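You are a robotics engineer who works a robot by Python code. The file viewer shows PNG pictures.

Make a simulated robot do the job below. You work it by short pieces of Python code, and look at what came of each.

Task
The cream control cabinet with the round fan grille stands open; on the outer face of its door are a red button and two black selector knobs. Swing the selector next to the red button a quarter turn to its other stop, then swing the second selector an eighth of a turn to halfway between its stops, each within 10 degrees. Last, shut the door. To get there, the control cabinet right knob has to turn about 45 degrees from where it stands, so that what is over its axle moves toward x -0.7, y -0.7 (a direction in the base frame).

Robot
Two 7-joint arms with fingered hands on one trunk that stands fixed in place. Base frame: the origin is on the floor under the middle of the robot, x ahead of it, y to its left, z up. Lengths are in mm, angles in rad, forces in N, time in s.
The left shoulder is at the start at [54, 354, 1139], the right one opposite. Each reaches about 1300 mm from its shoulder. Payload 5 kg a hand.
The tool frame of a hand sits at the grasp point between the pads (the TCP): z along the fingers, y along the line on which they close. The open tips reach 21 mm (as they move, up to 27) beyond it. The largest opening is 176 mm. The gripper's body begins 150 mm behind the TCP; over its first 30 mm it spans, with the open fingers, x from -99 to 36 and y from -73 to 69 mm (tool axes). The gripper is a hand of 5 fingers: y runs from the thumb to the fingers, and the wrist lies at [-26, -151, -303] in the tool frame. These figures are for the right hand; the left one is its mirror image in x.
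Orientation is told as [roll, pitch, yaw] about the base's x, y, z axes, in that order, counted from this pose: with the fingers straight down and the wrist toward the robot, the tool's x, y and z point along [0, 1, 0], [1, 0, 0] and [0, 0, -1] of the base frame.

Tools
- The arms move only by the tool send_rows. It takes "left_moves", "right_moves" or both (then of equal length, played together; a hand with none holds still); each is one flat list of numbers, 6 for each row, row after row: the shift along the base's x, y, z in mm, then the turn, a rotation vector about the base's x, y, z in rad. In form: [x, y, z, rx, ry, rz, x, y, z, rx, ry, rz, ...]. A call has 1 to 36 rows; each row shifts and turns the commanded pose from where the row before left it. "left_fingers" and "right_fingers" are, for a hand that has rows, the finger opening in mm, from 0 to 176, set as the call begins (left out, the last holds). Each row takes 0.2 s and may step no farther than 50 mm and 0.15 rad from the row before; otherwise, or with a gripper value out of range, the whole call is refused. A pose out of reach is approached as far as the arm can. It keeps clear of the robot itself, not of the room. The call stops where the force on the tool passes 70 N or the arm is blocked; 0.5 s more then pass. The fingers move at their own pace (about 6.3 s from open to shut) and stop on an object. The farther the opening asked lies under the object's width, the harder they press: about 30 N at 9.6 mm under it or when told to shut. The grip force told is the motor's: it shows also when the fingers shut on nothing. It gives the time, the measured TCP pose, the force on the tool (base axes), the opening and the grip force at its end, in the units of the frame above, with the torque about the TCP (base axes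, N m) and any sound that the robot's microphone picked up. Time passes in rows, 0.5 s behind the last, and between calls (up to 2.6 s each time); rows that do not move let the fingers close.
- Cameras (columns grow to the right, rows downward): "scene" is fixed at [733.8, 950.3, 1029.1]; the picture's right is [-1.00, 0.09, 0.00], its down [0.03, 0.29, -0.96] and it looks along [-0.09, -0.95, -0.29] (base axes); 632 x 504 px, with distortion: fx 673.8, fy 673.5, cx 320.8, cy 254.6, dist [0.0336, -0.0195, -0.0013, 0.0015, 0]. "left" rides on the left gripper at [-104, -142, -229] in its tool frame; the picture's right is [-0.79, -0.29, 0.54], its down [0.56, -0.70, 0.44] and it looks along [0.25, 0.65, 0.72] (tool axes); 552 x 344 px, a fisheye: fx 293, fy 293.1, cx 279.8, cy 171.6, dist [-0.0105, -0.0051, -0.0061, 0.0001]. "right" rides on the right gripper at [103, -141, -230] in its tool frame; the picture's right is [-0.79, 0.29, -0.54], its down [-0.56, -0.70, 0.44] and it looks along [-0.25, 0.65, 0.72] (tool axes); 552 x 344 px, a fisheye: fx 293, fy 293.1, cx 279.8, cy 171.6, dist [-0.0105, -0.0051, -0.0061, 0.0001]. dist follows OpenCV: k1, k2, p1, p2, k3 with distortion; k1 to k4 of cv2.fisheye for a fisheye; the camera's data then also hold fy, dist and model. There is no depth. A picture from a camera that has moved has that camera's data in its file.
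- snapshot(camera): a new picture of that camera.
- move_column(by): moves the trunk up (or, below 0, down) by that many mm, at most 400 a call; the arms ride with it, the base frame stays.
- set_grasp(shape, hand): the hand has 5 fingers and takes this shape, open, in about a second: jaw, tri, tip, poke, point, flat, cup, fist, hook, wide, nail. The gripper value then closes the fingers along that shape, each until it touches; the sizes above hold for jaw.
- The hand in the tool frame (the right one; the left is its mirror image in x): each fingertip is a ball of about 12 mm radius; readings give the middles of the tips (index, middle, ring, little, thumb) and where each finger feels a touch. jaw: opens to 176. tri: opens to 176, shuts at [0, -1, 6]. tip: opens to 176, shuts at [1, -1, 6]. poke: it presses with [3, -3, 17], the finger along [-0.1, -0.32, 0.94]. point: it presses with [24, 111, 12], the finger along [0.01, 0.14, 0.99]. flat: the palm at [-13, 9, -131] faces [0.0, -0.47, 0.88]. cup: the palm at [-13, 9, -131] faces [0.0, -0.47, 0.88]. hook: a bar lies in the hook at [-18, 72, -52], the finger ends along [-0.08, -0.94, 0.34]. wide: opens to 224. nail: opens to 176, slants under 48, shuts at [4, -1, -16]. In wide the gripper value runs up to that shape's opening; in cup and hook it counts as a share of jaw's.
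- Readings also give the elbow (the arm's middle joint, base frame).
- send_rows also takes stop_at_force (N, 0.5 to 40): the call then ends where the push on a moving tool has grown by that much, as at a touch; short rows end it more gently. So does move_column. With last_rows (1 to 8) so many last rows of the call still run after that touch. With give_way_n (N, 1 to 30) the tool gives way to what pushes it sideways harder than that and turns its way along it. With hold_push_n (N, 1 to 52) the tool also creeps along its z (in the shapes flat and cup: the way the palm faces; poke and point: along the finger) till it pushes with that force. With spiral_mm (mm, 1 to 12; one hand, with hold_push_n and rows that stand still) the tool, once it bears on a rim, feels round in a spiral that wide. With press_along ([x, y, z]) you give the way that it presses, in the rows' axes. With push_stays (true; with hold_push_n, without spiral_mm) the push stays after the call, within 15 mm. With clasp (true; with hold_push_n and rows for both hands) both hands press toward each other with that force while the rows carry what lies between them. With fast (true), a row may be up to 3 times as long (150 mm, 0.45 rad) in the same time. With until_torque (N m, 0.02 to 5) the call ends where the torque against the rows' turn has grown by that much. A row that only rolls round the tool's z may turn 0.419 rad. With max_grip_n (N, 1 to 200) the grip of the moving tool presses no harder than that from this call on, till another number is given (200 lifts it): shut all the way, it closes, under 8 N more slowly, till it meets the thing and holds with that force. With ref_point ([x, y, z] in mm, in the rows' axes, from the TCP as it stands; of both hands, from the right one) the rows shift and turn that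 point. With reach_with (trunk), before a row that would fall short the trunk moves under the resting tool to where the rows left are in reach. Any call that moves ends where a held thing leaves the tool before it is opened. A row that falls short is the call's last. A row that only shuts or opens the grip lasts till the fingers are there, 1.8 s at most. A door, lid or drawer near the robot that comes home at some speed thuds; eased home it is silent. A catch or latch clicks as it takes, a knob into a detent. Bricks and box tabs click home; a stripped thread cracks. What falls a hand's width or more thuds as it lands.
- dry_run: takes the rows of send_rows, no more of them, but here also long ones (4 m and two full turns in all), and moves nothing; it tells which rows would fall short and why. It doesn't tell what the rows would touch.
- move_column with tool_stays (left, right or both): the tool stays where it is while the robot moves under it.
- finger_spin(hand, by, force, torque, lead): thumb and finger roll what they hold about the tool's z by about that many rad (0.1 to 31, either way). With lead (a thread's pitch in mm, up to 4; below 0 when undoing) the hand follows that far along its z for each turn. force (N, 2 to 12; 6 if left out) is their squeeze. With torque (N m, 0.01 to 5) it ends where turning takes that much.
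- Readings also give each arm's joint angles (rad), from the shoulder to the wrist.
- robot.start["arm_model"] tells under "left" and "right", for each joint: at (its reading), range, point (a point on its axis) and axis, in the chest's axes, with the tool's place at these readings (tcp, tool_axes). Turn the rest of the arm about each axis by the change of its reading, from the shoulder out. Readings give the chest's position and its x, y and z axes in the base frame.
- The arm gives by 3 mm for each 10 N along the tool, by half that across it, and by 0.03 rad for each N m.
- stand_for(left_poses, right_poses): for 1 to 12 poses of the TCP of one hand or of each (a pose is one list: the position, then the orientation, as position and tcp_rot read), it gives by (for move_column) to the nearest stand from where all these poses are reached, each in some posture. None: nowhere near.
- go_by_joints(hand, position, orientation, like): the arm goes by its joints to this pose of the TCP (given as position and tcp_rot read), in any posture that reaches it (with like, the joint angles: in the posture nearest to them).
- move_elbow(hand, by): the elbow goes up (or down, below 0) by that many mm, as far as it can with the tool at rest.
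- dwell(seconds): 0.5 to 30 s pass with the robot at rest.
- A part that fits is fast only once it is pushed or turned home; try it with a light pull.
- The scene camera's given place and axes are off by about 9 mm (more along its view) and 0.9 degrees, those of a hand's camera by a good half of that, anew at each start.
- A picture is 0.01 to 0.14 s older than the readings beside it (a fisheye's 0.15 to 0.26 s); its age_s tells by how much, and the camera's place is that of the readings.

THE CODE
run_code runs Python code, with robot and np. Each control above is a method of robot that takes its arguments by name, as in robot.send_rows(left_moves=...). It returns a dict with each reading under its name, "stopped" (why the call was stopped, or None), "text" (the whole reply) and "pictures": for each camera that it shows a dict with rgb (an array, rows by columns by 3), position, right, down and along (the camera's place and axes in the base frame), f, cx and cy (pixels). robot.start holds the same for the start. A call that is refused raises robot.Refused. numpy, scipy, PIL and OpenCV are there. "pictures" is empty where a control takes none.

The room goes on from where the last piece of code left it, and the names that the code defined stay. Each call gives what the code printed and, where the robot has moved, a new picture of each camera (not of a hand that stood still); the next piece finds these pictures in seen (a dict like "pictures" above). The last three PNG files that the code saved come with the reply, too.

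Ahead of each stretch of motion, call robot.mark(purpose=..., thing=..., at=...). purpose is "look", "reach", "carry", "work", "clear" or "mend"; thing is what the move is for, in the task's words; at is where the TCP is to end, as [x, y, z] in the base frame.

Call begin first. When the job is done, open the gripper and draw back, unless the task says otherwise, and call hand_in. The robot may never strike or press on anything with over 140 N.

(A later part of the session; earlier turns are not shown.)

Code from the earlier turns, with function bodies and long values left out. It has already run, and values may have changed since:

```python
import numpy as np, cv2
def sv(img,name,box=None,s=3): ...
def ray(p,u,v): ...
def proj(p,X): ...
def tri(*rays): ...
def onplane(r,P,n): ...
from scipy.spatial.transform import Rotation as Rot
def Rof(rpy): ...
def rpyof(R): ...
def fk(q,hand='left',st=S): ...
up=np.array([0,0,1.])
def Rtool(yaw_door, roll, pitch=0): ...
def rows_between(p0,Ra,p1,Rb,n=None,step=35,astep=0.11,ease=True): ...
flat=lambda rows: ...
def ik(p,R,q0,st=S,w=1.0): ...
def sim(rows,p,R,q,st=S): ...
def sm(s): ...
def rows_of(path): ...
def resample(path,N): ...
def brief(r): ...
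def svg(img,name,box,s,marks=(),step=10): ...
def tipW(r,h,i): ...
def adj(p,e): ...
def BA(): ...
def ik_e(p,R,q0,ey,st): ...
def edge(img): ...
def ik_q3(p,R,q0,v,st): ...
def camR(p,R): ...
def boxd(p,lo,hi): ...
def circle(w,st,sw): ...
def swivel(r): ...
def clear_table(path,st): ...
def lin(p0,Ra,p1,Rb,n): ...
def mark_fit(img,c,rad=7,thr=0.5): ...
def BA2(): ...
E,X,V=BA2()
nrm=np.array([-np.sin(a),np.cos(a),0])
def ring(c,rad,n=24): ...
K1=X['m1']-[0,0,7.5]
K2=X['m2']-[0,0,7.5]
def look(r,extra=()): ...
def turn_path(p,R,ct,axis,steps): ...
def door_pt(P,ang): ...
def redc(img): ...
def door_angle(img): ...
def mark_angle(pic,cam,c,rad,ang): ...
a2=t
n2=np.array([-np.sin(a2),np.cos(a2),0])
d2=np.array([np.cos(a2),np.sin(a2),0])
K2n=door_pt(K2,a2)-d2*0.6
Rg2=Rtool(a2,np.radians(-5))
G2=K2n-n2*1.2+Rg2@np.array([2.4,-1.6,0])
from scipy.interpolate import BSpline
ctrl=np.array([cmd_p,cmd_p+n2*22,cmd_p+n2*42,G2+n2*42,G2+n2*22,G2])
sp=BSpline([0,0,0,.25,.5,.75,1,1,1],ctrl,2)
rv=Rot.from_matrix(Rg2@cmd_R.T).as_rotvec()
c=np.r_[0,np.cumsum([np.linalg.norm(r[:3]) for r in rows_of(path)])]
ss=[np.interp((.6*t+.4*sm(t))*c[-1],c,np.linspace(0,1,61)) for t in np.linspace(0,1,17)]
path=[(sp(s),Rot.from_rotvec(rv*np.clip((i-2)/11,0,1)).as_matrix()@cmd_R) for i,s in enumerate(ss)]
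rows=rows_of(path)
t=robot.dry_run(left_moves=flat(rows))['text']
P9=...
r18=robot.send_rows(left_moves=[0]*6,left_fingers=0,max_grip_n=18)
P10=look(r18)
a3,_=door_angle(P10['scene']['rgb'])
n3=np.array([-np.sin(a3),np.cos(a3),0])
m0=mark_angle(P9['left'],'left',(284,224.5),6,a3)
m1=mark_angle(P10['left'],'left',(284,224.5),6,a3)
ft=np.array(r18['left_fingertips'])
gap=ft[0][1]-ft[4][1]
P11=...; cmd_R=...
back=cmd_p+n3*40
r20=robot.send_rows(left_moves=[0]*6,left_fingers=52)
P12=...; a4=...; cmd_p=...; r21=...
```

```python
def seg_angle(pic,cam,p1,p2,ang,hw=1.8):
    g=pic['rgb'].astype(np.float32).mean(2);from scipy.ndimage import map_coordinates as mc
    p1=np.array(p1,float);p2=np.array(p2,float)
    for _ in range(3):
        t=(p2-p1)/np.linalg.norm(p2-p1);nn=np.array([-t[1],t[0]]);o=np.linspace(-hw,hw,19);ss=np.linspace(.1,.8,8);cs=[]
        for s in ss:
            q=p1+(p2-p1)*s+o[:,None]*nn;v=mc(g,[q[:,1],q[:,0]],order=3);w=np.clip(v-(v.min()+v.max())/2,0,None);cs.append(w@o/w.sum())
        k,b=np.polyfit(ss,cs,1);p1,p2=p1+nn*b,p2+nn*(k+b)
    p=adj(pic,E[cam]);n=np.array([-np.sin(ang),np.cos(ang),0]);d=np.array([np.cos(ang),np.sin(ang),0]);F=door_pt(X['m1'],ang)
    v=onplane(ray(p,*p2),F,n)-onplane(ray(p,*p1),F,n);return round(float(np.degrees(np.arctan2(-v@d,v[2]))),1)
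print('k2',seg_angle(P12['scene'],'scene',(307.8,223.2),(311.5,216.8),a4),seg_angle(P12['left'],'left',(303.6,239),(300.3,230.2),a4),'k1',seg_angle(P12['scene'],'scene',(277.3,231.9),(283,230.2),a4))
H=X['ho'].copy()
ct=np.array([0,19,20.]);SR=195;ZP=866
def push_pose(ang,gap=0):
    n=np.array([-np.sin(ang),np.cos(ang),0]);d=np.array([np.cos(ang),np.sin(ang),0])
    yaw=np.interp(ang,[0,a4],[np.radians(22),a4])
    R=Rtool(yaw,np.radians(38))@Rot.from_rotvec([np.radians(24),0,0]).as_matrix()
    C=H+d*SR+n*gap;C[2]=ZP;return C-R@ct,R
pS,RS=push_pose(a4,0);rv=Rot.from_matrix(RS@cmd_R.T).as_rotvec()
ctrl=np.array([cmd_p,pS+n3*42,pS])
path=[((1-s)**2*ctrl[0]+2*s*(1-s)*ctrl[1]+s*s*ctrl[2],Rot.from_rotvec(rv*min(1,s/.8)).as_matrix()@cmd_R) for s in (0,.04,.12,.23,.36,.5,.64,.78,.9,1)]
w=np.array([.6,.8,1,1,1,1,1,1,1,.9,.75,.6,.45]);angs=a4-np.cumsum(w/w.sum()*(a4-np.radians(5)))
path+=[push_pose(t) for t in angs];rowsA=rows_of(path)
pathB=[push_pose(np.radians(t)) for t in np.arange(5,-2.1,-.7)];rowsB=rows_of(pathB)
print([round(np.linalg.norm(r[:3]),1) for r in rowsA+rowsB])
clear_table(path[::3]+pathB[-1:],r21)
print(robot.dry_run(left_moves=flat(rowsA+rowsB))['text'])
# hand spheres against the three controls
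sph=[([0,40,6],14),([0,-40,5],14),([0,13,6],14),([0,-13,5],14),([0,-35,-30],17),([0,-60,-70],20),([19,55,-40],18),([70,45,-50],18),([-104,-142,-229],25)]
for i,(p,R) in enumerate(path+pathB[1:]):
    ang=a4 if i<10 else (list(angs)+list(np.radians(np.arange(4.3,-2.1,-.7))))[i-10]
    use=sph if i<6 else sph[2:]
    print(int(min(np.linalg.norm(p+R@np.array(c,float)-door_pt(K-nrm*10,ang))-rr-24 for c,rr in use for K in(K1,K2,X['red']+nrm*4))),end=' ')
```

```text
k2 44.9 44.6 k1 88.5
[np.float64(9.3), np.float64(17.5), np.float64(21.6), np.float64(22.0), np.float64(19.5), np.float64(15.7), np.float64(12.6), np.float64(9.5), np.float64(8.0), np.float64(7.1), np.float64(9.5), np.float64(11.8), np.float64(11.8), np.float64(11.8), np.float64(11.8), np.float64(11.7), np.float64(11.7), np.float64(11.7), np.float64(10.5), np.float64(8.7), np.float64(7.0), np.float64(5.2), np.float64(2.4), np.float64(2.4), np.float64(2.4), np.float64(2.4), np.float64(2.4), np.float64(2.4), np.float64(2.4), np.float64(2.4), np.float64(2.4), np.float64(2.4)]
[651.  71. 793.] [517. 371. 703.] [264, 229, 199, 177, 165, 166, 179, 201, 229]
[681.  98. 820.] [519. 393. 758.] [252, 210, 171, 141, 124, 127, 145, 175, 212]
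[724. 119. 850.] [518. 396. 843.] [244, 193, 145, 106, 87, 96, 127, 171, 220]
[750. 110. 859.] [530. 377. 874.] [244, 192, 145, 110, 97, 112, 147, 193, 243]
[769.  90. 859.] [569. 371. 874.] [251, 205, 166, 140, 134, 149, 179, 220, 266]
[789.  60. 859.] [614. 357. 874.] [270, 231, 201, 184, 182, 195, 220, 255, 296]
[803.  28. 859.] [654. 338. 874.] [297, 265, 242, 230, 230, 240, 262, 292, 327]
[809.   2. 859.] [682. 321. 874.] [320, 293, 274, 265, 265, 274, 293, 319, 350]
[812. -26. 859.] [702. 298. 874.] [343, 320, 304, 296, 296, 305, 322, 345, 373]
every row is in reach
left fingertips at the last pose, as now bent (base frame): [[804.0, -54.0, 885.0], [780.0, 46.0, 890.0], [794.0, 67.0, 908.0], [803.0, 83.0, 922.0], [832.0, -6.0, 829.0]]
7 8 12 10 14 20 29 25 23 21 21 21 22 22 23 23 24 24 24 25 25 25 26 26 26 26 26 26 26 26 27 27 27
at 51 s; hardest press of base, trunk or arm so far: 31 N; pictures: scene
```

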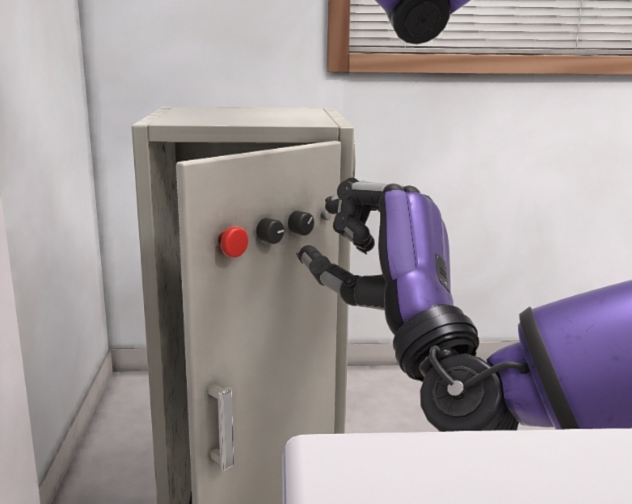

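```python
robot.mark(purpose='work',thing='control cabinet door',at=[float(x) for x in push_pose(0)[0]])
r22=robot.send_rows(left_moves=flat(rowsA),left_fingers=4);brief(r22)
if r22['stopped'] is None and np.linalg.norm(r22['left_ft_force'])<8:
    r23=robot.send_rows(left_moves=flat(rowsB),stop_at_force=7);brief(r23)
    print('contact',np.array(r23['left_position'])+Rof(r23['left_tcp_rot'])@ct)
P13={c:robot.snapshot(camera=c)['pictures'][c] for c in ('left','scene','right')}
svg(P13['scene']['rgb'],'a.png',(120,95,370,295),5);sv(P13['left']['rgb'],'b.png',None,2);sv(P13['right']['rgb'],'c.png',(300,200,552,344),4)
```

```text
clock: 56.3
left_position: [811.5, -2.0, 859.1]
left_tcp_rot: [1.097, -0.809, -2.096]
left_ft_force: [-0.4, 0.1, -0.3]
left_wrist_torque: [-0.03, -0.01, -0.01]
left_width: 5.9
left_grasp_force: 0.0
left_fingertips: [[-2.0, 14.6, 6.8], [14.6, -6.9, -82.4], [43.5, -12.1, -96.9], [63.9, -14.1, -108.0], [0.6, -15.6, 4.9]]
left_touch: [[-7.0, 17.6, 22.1], -, -, -, -]
left_joint angles: [0.485, 0.291, -0.644, 1.108, -0.682, 0.96, 0.497]
left_elbow: [269.4, 476.2, 992.0]
right_position: [574.1, -0.2, 1224.1]
left joints allow a turn about the tool's z of: [2.967, -2.094]
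trunk travel left (down, up): [-567.0, 234.0]
chest position: [23.0, 0.4, 1409.1]
chest axes: [[0.9996, 0.0, -0.0284], [0.0, 1.0, -0.0001], [0.0284, 0.0001, 0.9996]]
hardest press of base, trunk or arm so far: 31 N
stops so far: 2
stopped: None
clock: 58.6
left_position: [813.8, -16.3, 859.7]
left_tcp_rot: [1.094, -0.807, -2.137]
left_ft_force: [0.7, 3.6, -1.2]
left_wrist_torque: [0.01, -0.03, 0.03]
left_width: 4.8
left_grasp_force: 0.2
left_fingertips: [[-1.8, 13.2, 7.3], [14.6, -6.9, -82.4], [43.5, -12.1, -96.9], [63.9, -14.1, -108.0], [0.6, -15.6, 4.9]]
left_touch: [[-6.6, 16.6, 22.0], -, -, -, -]
left_joint angles: [0.525, 0.271, -0.665, 1.054, -0.686, 1.004, 0.504]
left_elbow: [287.5, 463.8, 998.1]
right_position: [573.4, -0.4, 1224.0]
left joints allow a turn about the tool's z of: [2.967, -2.094]
trunk travel left (down, up): [-567.0, 234.0]
chest position: [23.1, 0.6, 1409.0]
chest axes: [[0.9996, 0.0, -0.0284], [0.0, 1.0, -0.0002], [0.0284, 0.0002, 0.9996]]
hardest press of base, trunk or arm so far: 31 N
stops so far: 2
stopped in row 9 (left hand): the force on the tool changed by as much as was asked; the commanded pose now lies on the row's line, as far along as the tool got
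stopped: stopped in row 9 (left hand): the force on the tool changed by as much as was asked; the commanded pose now lies on the row's line, as far along as the tool got
contact [818.191 -42.517 867.073]
at 59 s; hardest press of base, trunk or arm so far: 31 N; pictures: scene, left, a.png, b.png, c.png
```

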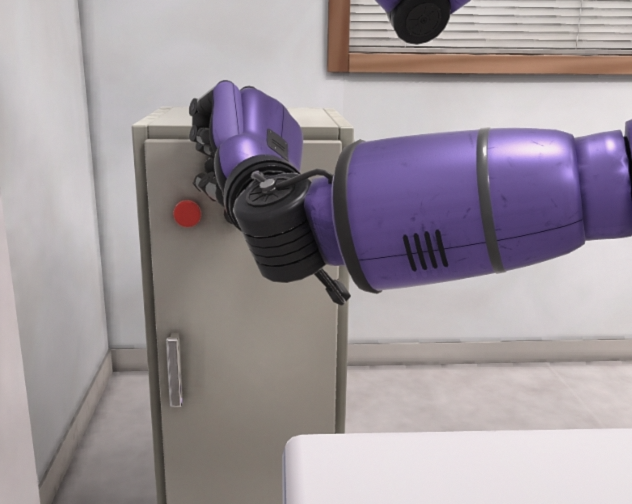

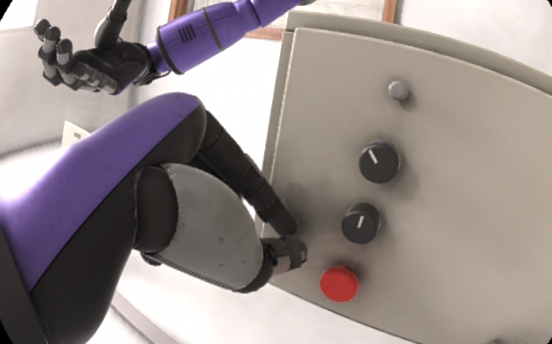

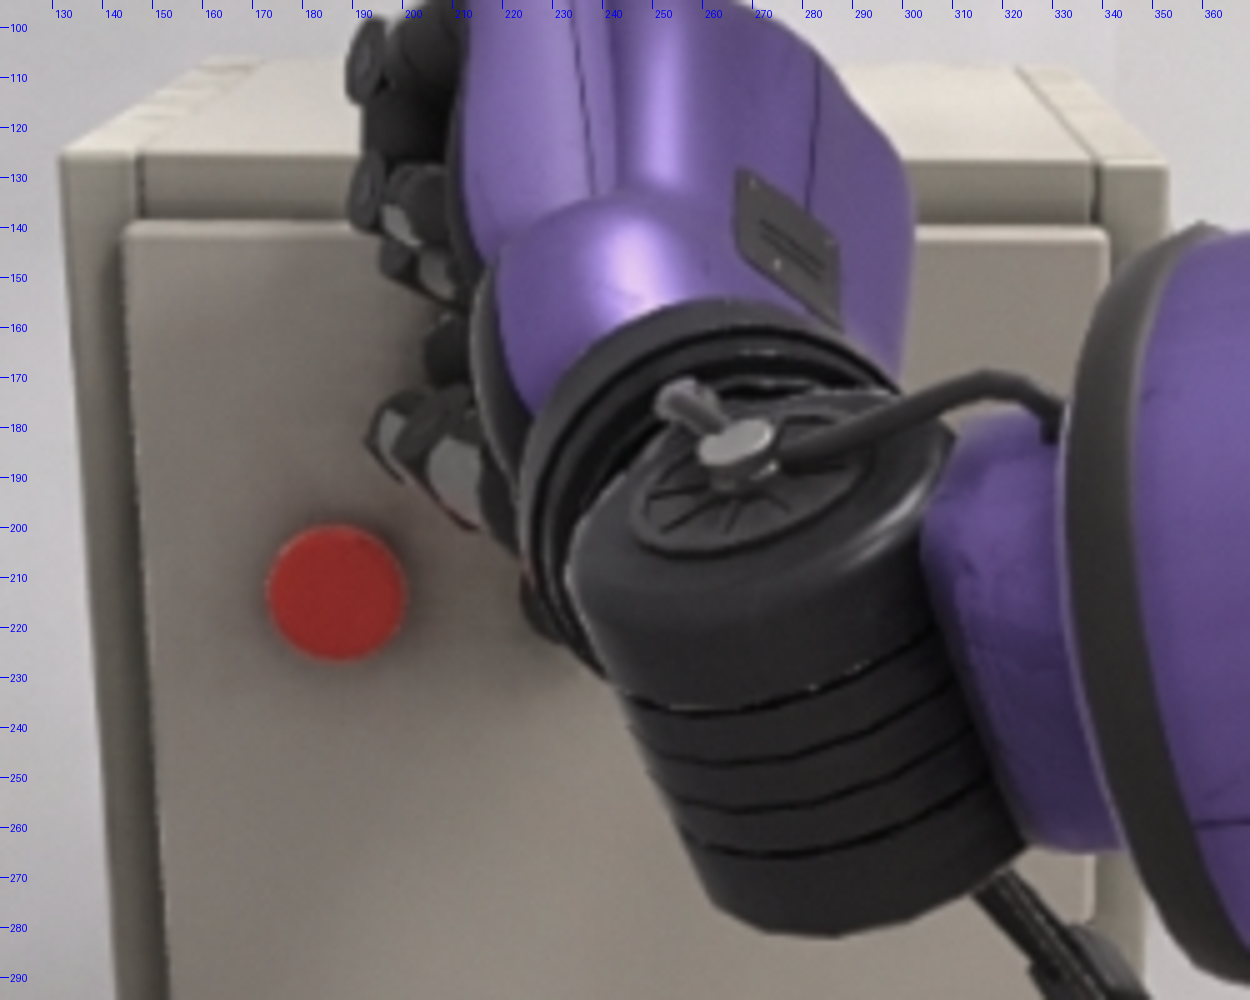

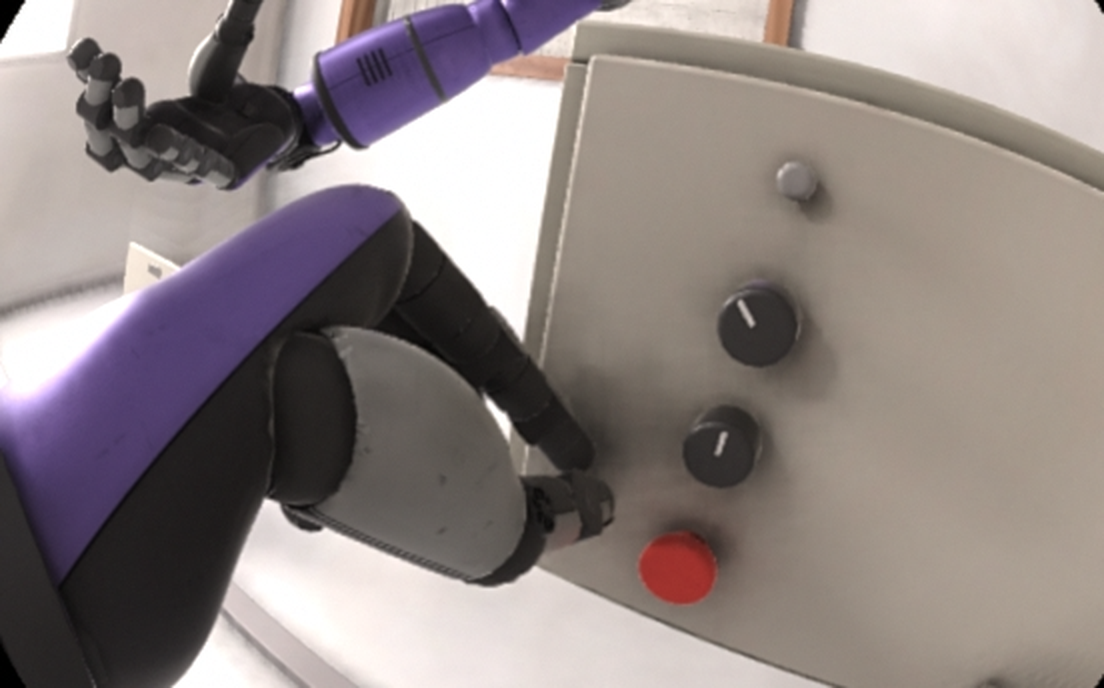

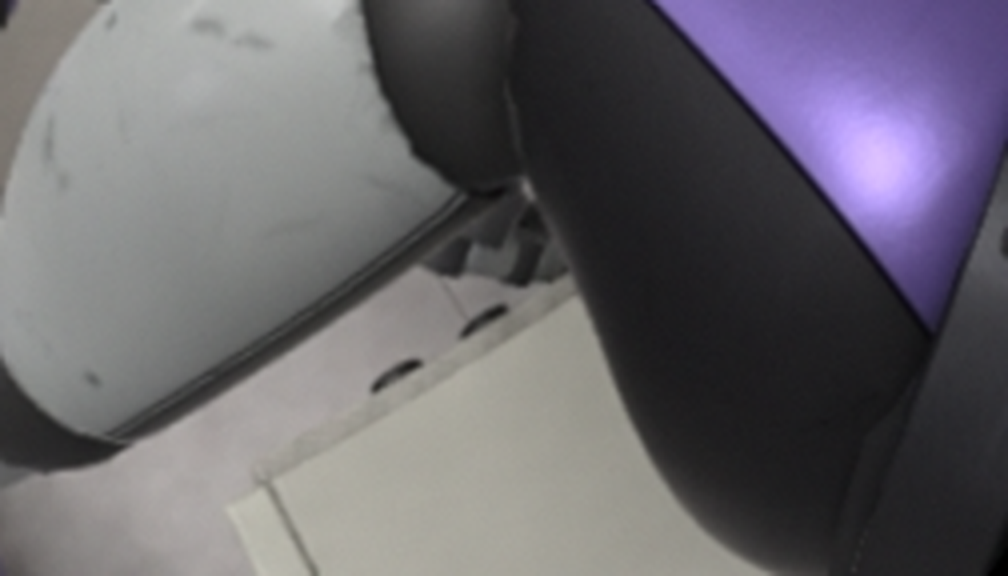

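```python
print('touch',np.array(r23['left_position'])+Rof(r23['left_tcp_rot'])@np.array(r23['left_touch'][0]))
for t in(0,1,2): print(t,proj(V['sc'],[door_pt(X['do'],np.radians(t)),door_pt(X['di'],np.radians(t)),door_pt(X['red'],np.radians(t))]).ravel())
Rc_=adj(P13['right'],E['right'])
for uv in((254,470),(400,383),(565,275)): print('door edge',onplane(ray(Rc_,300+uv[0]/4-.5,200+uv[1]/4-.5),[0,0,897],up))
for uv in((226,506),(400,404),(577,292)): print('frame edge',onplane(ray(Rc_,300+uv[0]/4-.5,200+uv[1]/4-.5),[0,0,917.6],up))
print('k1',seg_angle(P13['left'],'left',(359.2,227),(361.3,216),0.0,2.2),'k2',seg_angle(P13['left'],'left',(376,162),(369.3,150.6),0.0,2.4))
svg(P13['right']['rgb'],'a.png',(345,255,455,335),10)
sv(P13['right']['rgb'],'b.png',(0,60,320,300),3)
```

```text
touch [815.397 -44.578 860.649]
0 [144.423 140.779 146.228 138.972 186.96  213.191]
1 [143.867 141.247 145.518 139.424 186.931 213.834]
2 [143.367 141.721 144.862 139.881 186.951 214.479]
door edge [622.79  -49.068 897.   ]
door edge [703.648 -46.56  897.   ]
door edge [803.072 -45.302 897.   ]
frame edge [603.301 -62.35  917.6  ]
frame edge [694.927 -59.498 917.6  ]
frame edge [795.921 -60.03  917.6  ]
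k1 88.8 k2 44.9
at 59 s; hardest press of base, trunk or arm so far: 31 N; pictures: a.png, b.png
```

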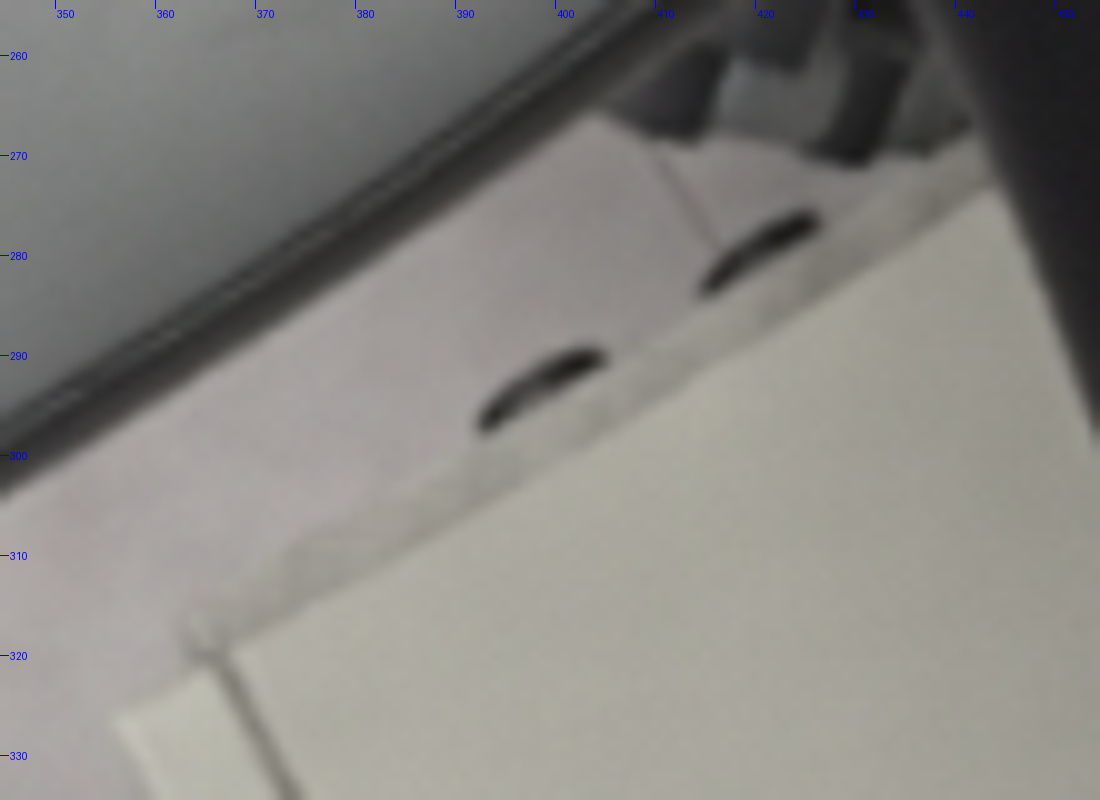

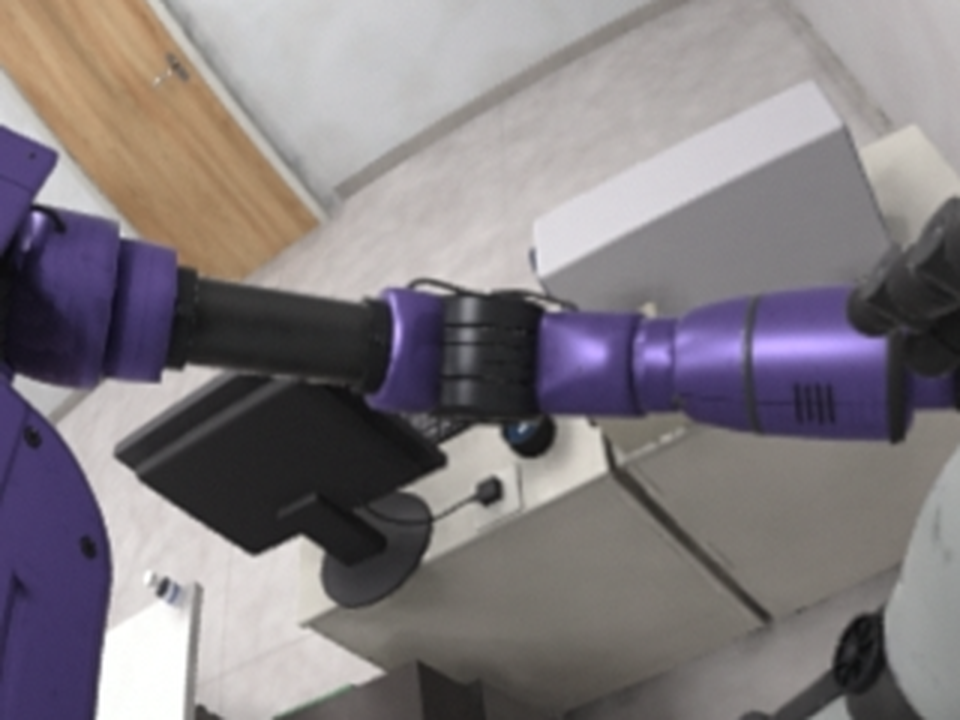

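```python
pe=np.array(r23['left_position']);Re=Rof(r23['left_tcp_rot']);v=np.array([-15,110,30.])
clear_table([(pe+v,Re)],r23)
ra=[np.r_[v*k,0,0,0] for k in(.08,.13,.14)];rb=[np.r_[v*k,0,0,0] for k in(.13,.13,.13,.11,.08,.05,.02)]
t=robot.dry_run(left_moves=flat(ra+rb))['text'];print(t)
if t.startswith('every row'):
    robot.mark(purpose='clear',thing='control cabinet door',at=[float(x) for x in pe+v])
    r24=robot.send_rows(left_moves=flat(ra))
    r25=robot.send_rows(left_moves=flat(rb),left_fingers=130);brief(r25)
P14={c:robot.snapshot(camera=c)['pictures'][c] for c in ('left','scene','right')}
svg(P14['scene']['rgb'],'a.png',(120,95,370,295),4);svg(P14['left']['rgb'],'b.png',(280,120,460,320),5)
sv(np.hstack([P13['right']['rgb'][255:335,345:455],P14['right']['rgb'][255:335,345:455]]),'c.png',None,6)
g=lambda P:P['scene']['rgb'][325:415,155:195].astype(np.float32).mean(2)
print('handle shift px',cv2.phaseCorrelate(g(P13),g(P14)))
```

```text
[799.  94. 890.] [690. 419. 903.] [293, 263, 240, 228, 226, 235, 256, 284, 318]
every row is in reach
left fingertips at the last pose, as now bent (base frame): [[797.0, 79.0, 896.0], [766.0, 164.0, 919.0], [780.0, 185.0, 938.0], [789.0, 202.0, 953.0], [808.0, 99.0, 876.0]]
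clock: 61.5
left_position: [800.9, 91.5, 889.3]
left_tcp_rot: [1.098, -0.806, -2.141]
left_ft_force: [0.4, -0.3, 0.7]
left_wrist_torque: [0.12, 0.08, 0.02]
left_width: 130.0
left_grasp_force: 0.0
left_fingertips: [[0.0, 76.1, 7.0], [15.2, -6.0, -82.7], [43.5, -12.1, -96.9], [63.9, -14.1, -108.0], [0.1, -79.9, 5.3]]
left_joint angles: [0.482, 0.436, -0.621, 1.182, -0.634, 1.054, 0.567]
left_elbow: [259.6, 549.0, 1012.4]
right_position: [573.5, -0.8, 1224.0]
left joints allow a turn about the tool's z of: [2.967, -2.793]
trunk travel left (down, up): [-567.0, 234.0]
chest position: [23.1, 0.1, 1409.1]
chest axes: [[0.9996, 0.0, -0.0284], [0.0, 1.0, 0.0001], [0.0284, -0.0001, 0.9996]]
hardest press of base, trunk or arm so far: 31 N
stops so far: 2
stopped: None
handle shift px ((-0.00905943541642884, 0.033062967089641404), 0.9424469057718913)
at 62 s; hardest press of base, trunk or arm so far: 31 N; pictures: scene, left, a.png, b.png, c.png
```

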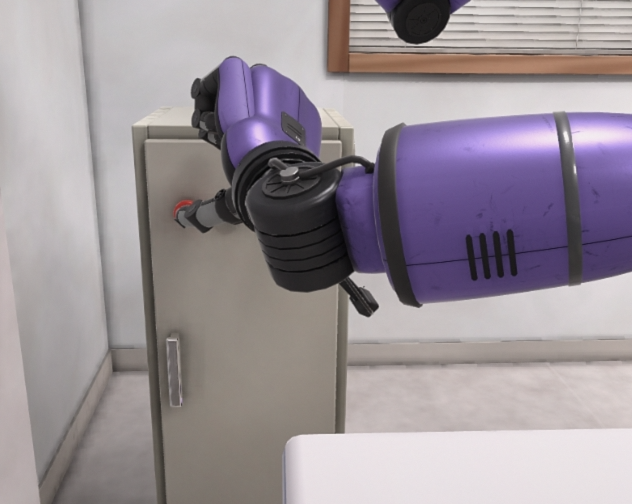

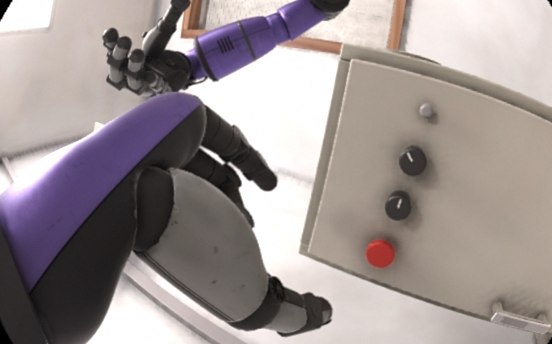

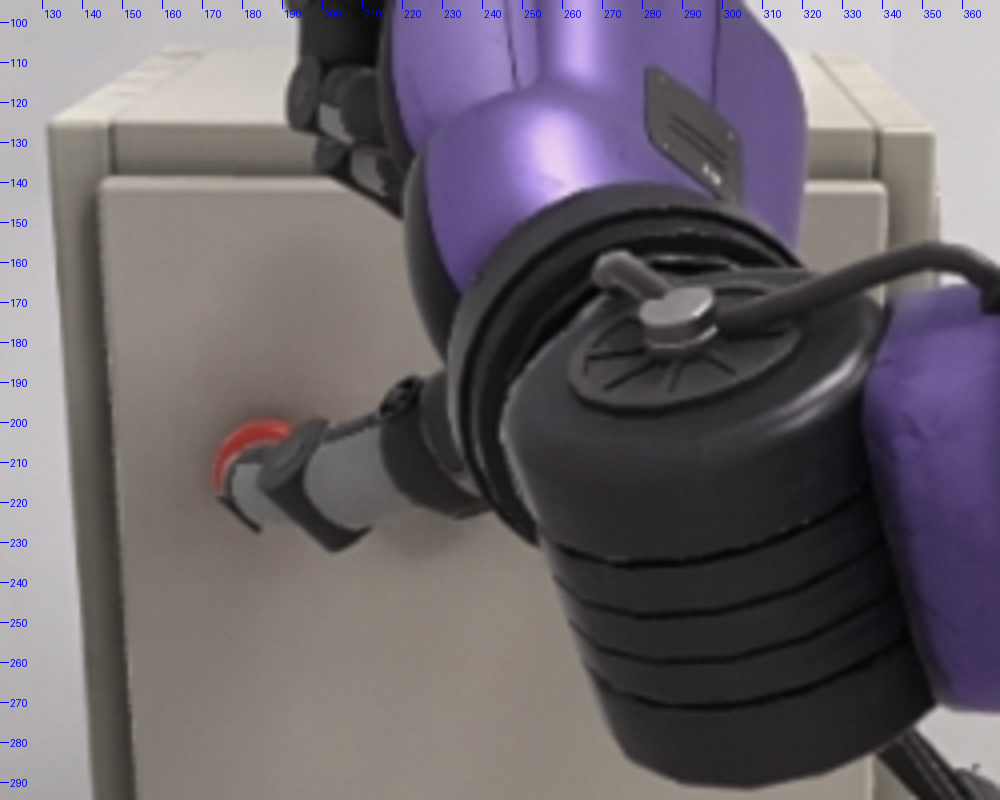

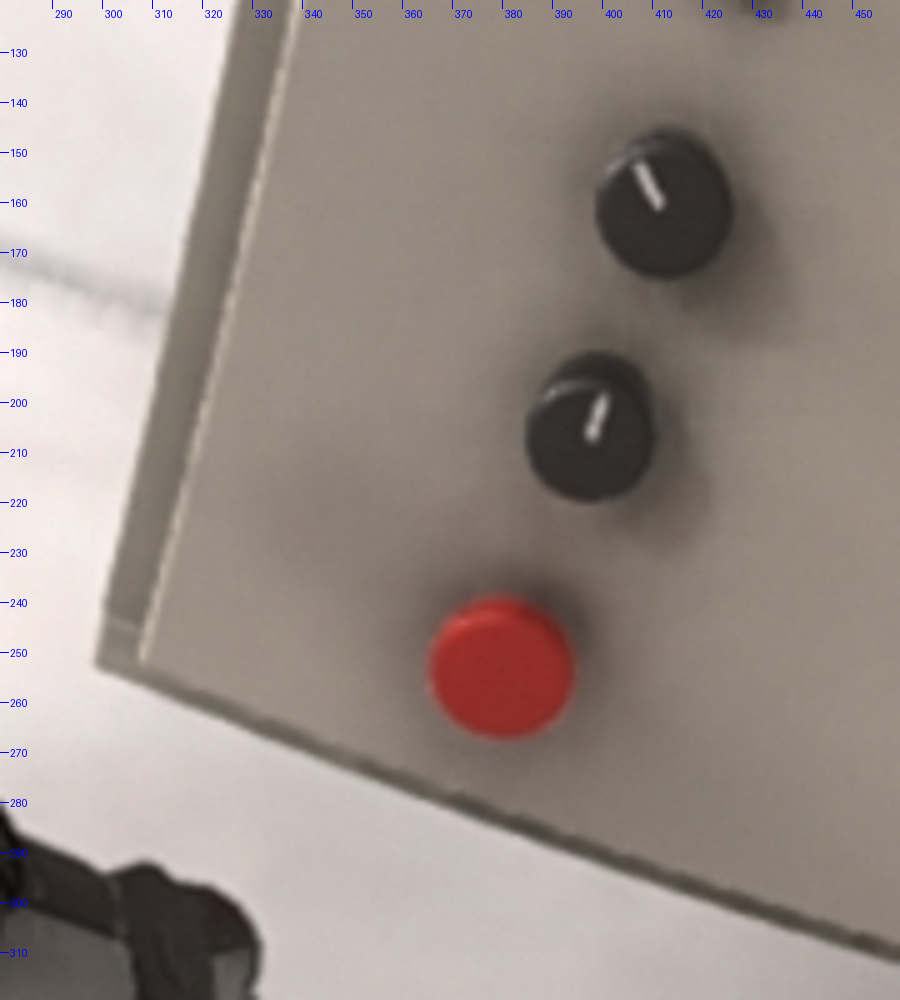

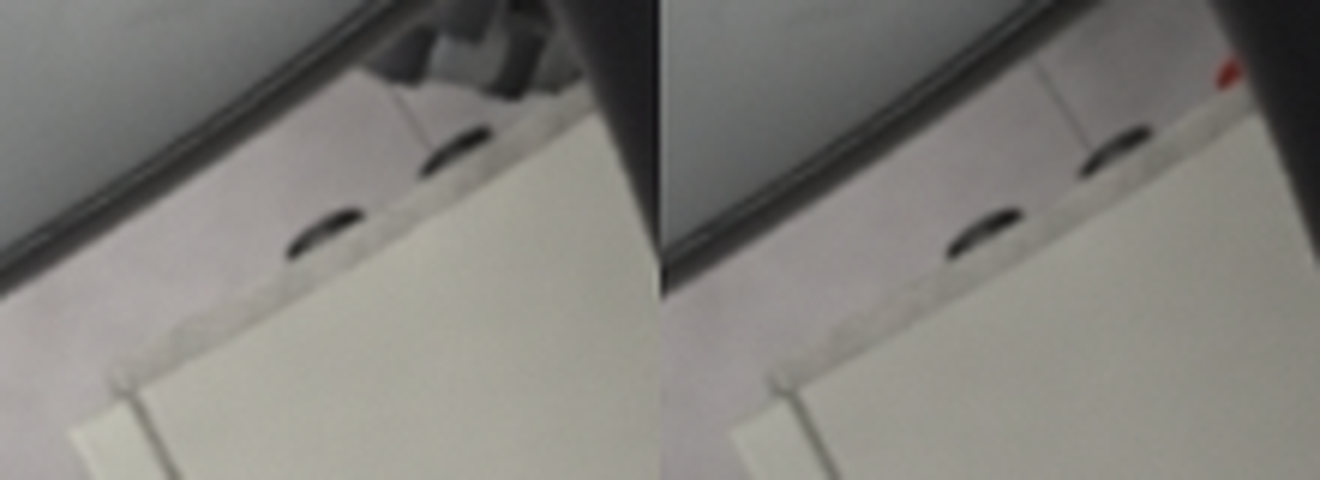

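Request:
hand_in()

```text
Handed in.
```

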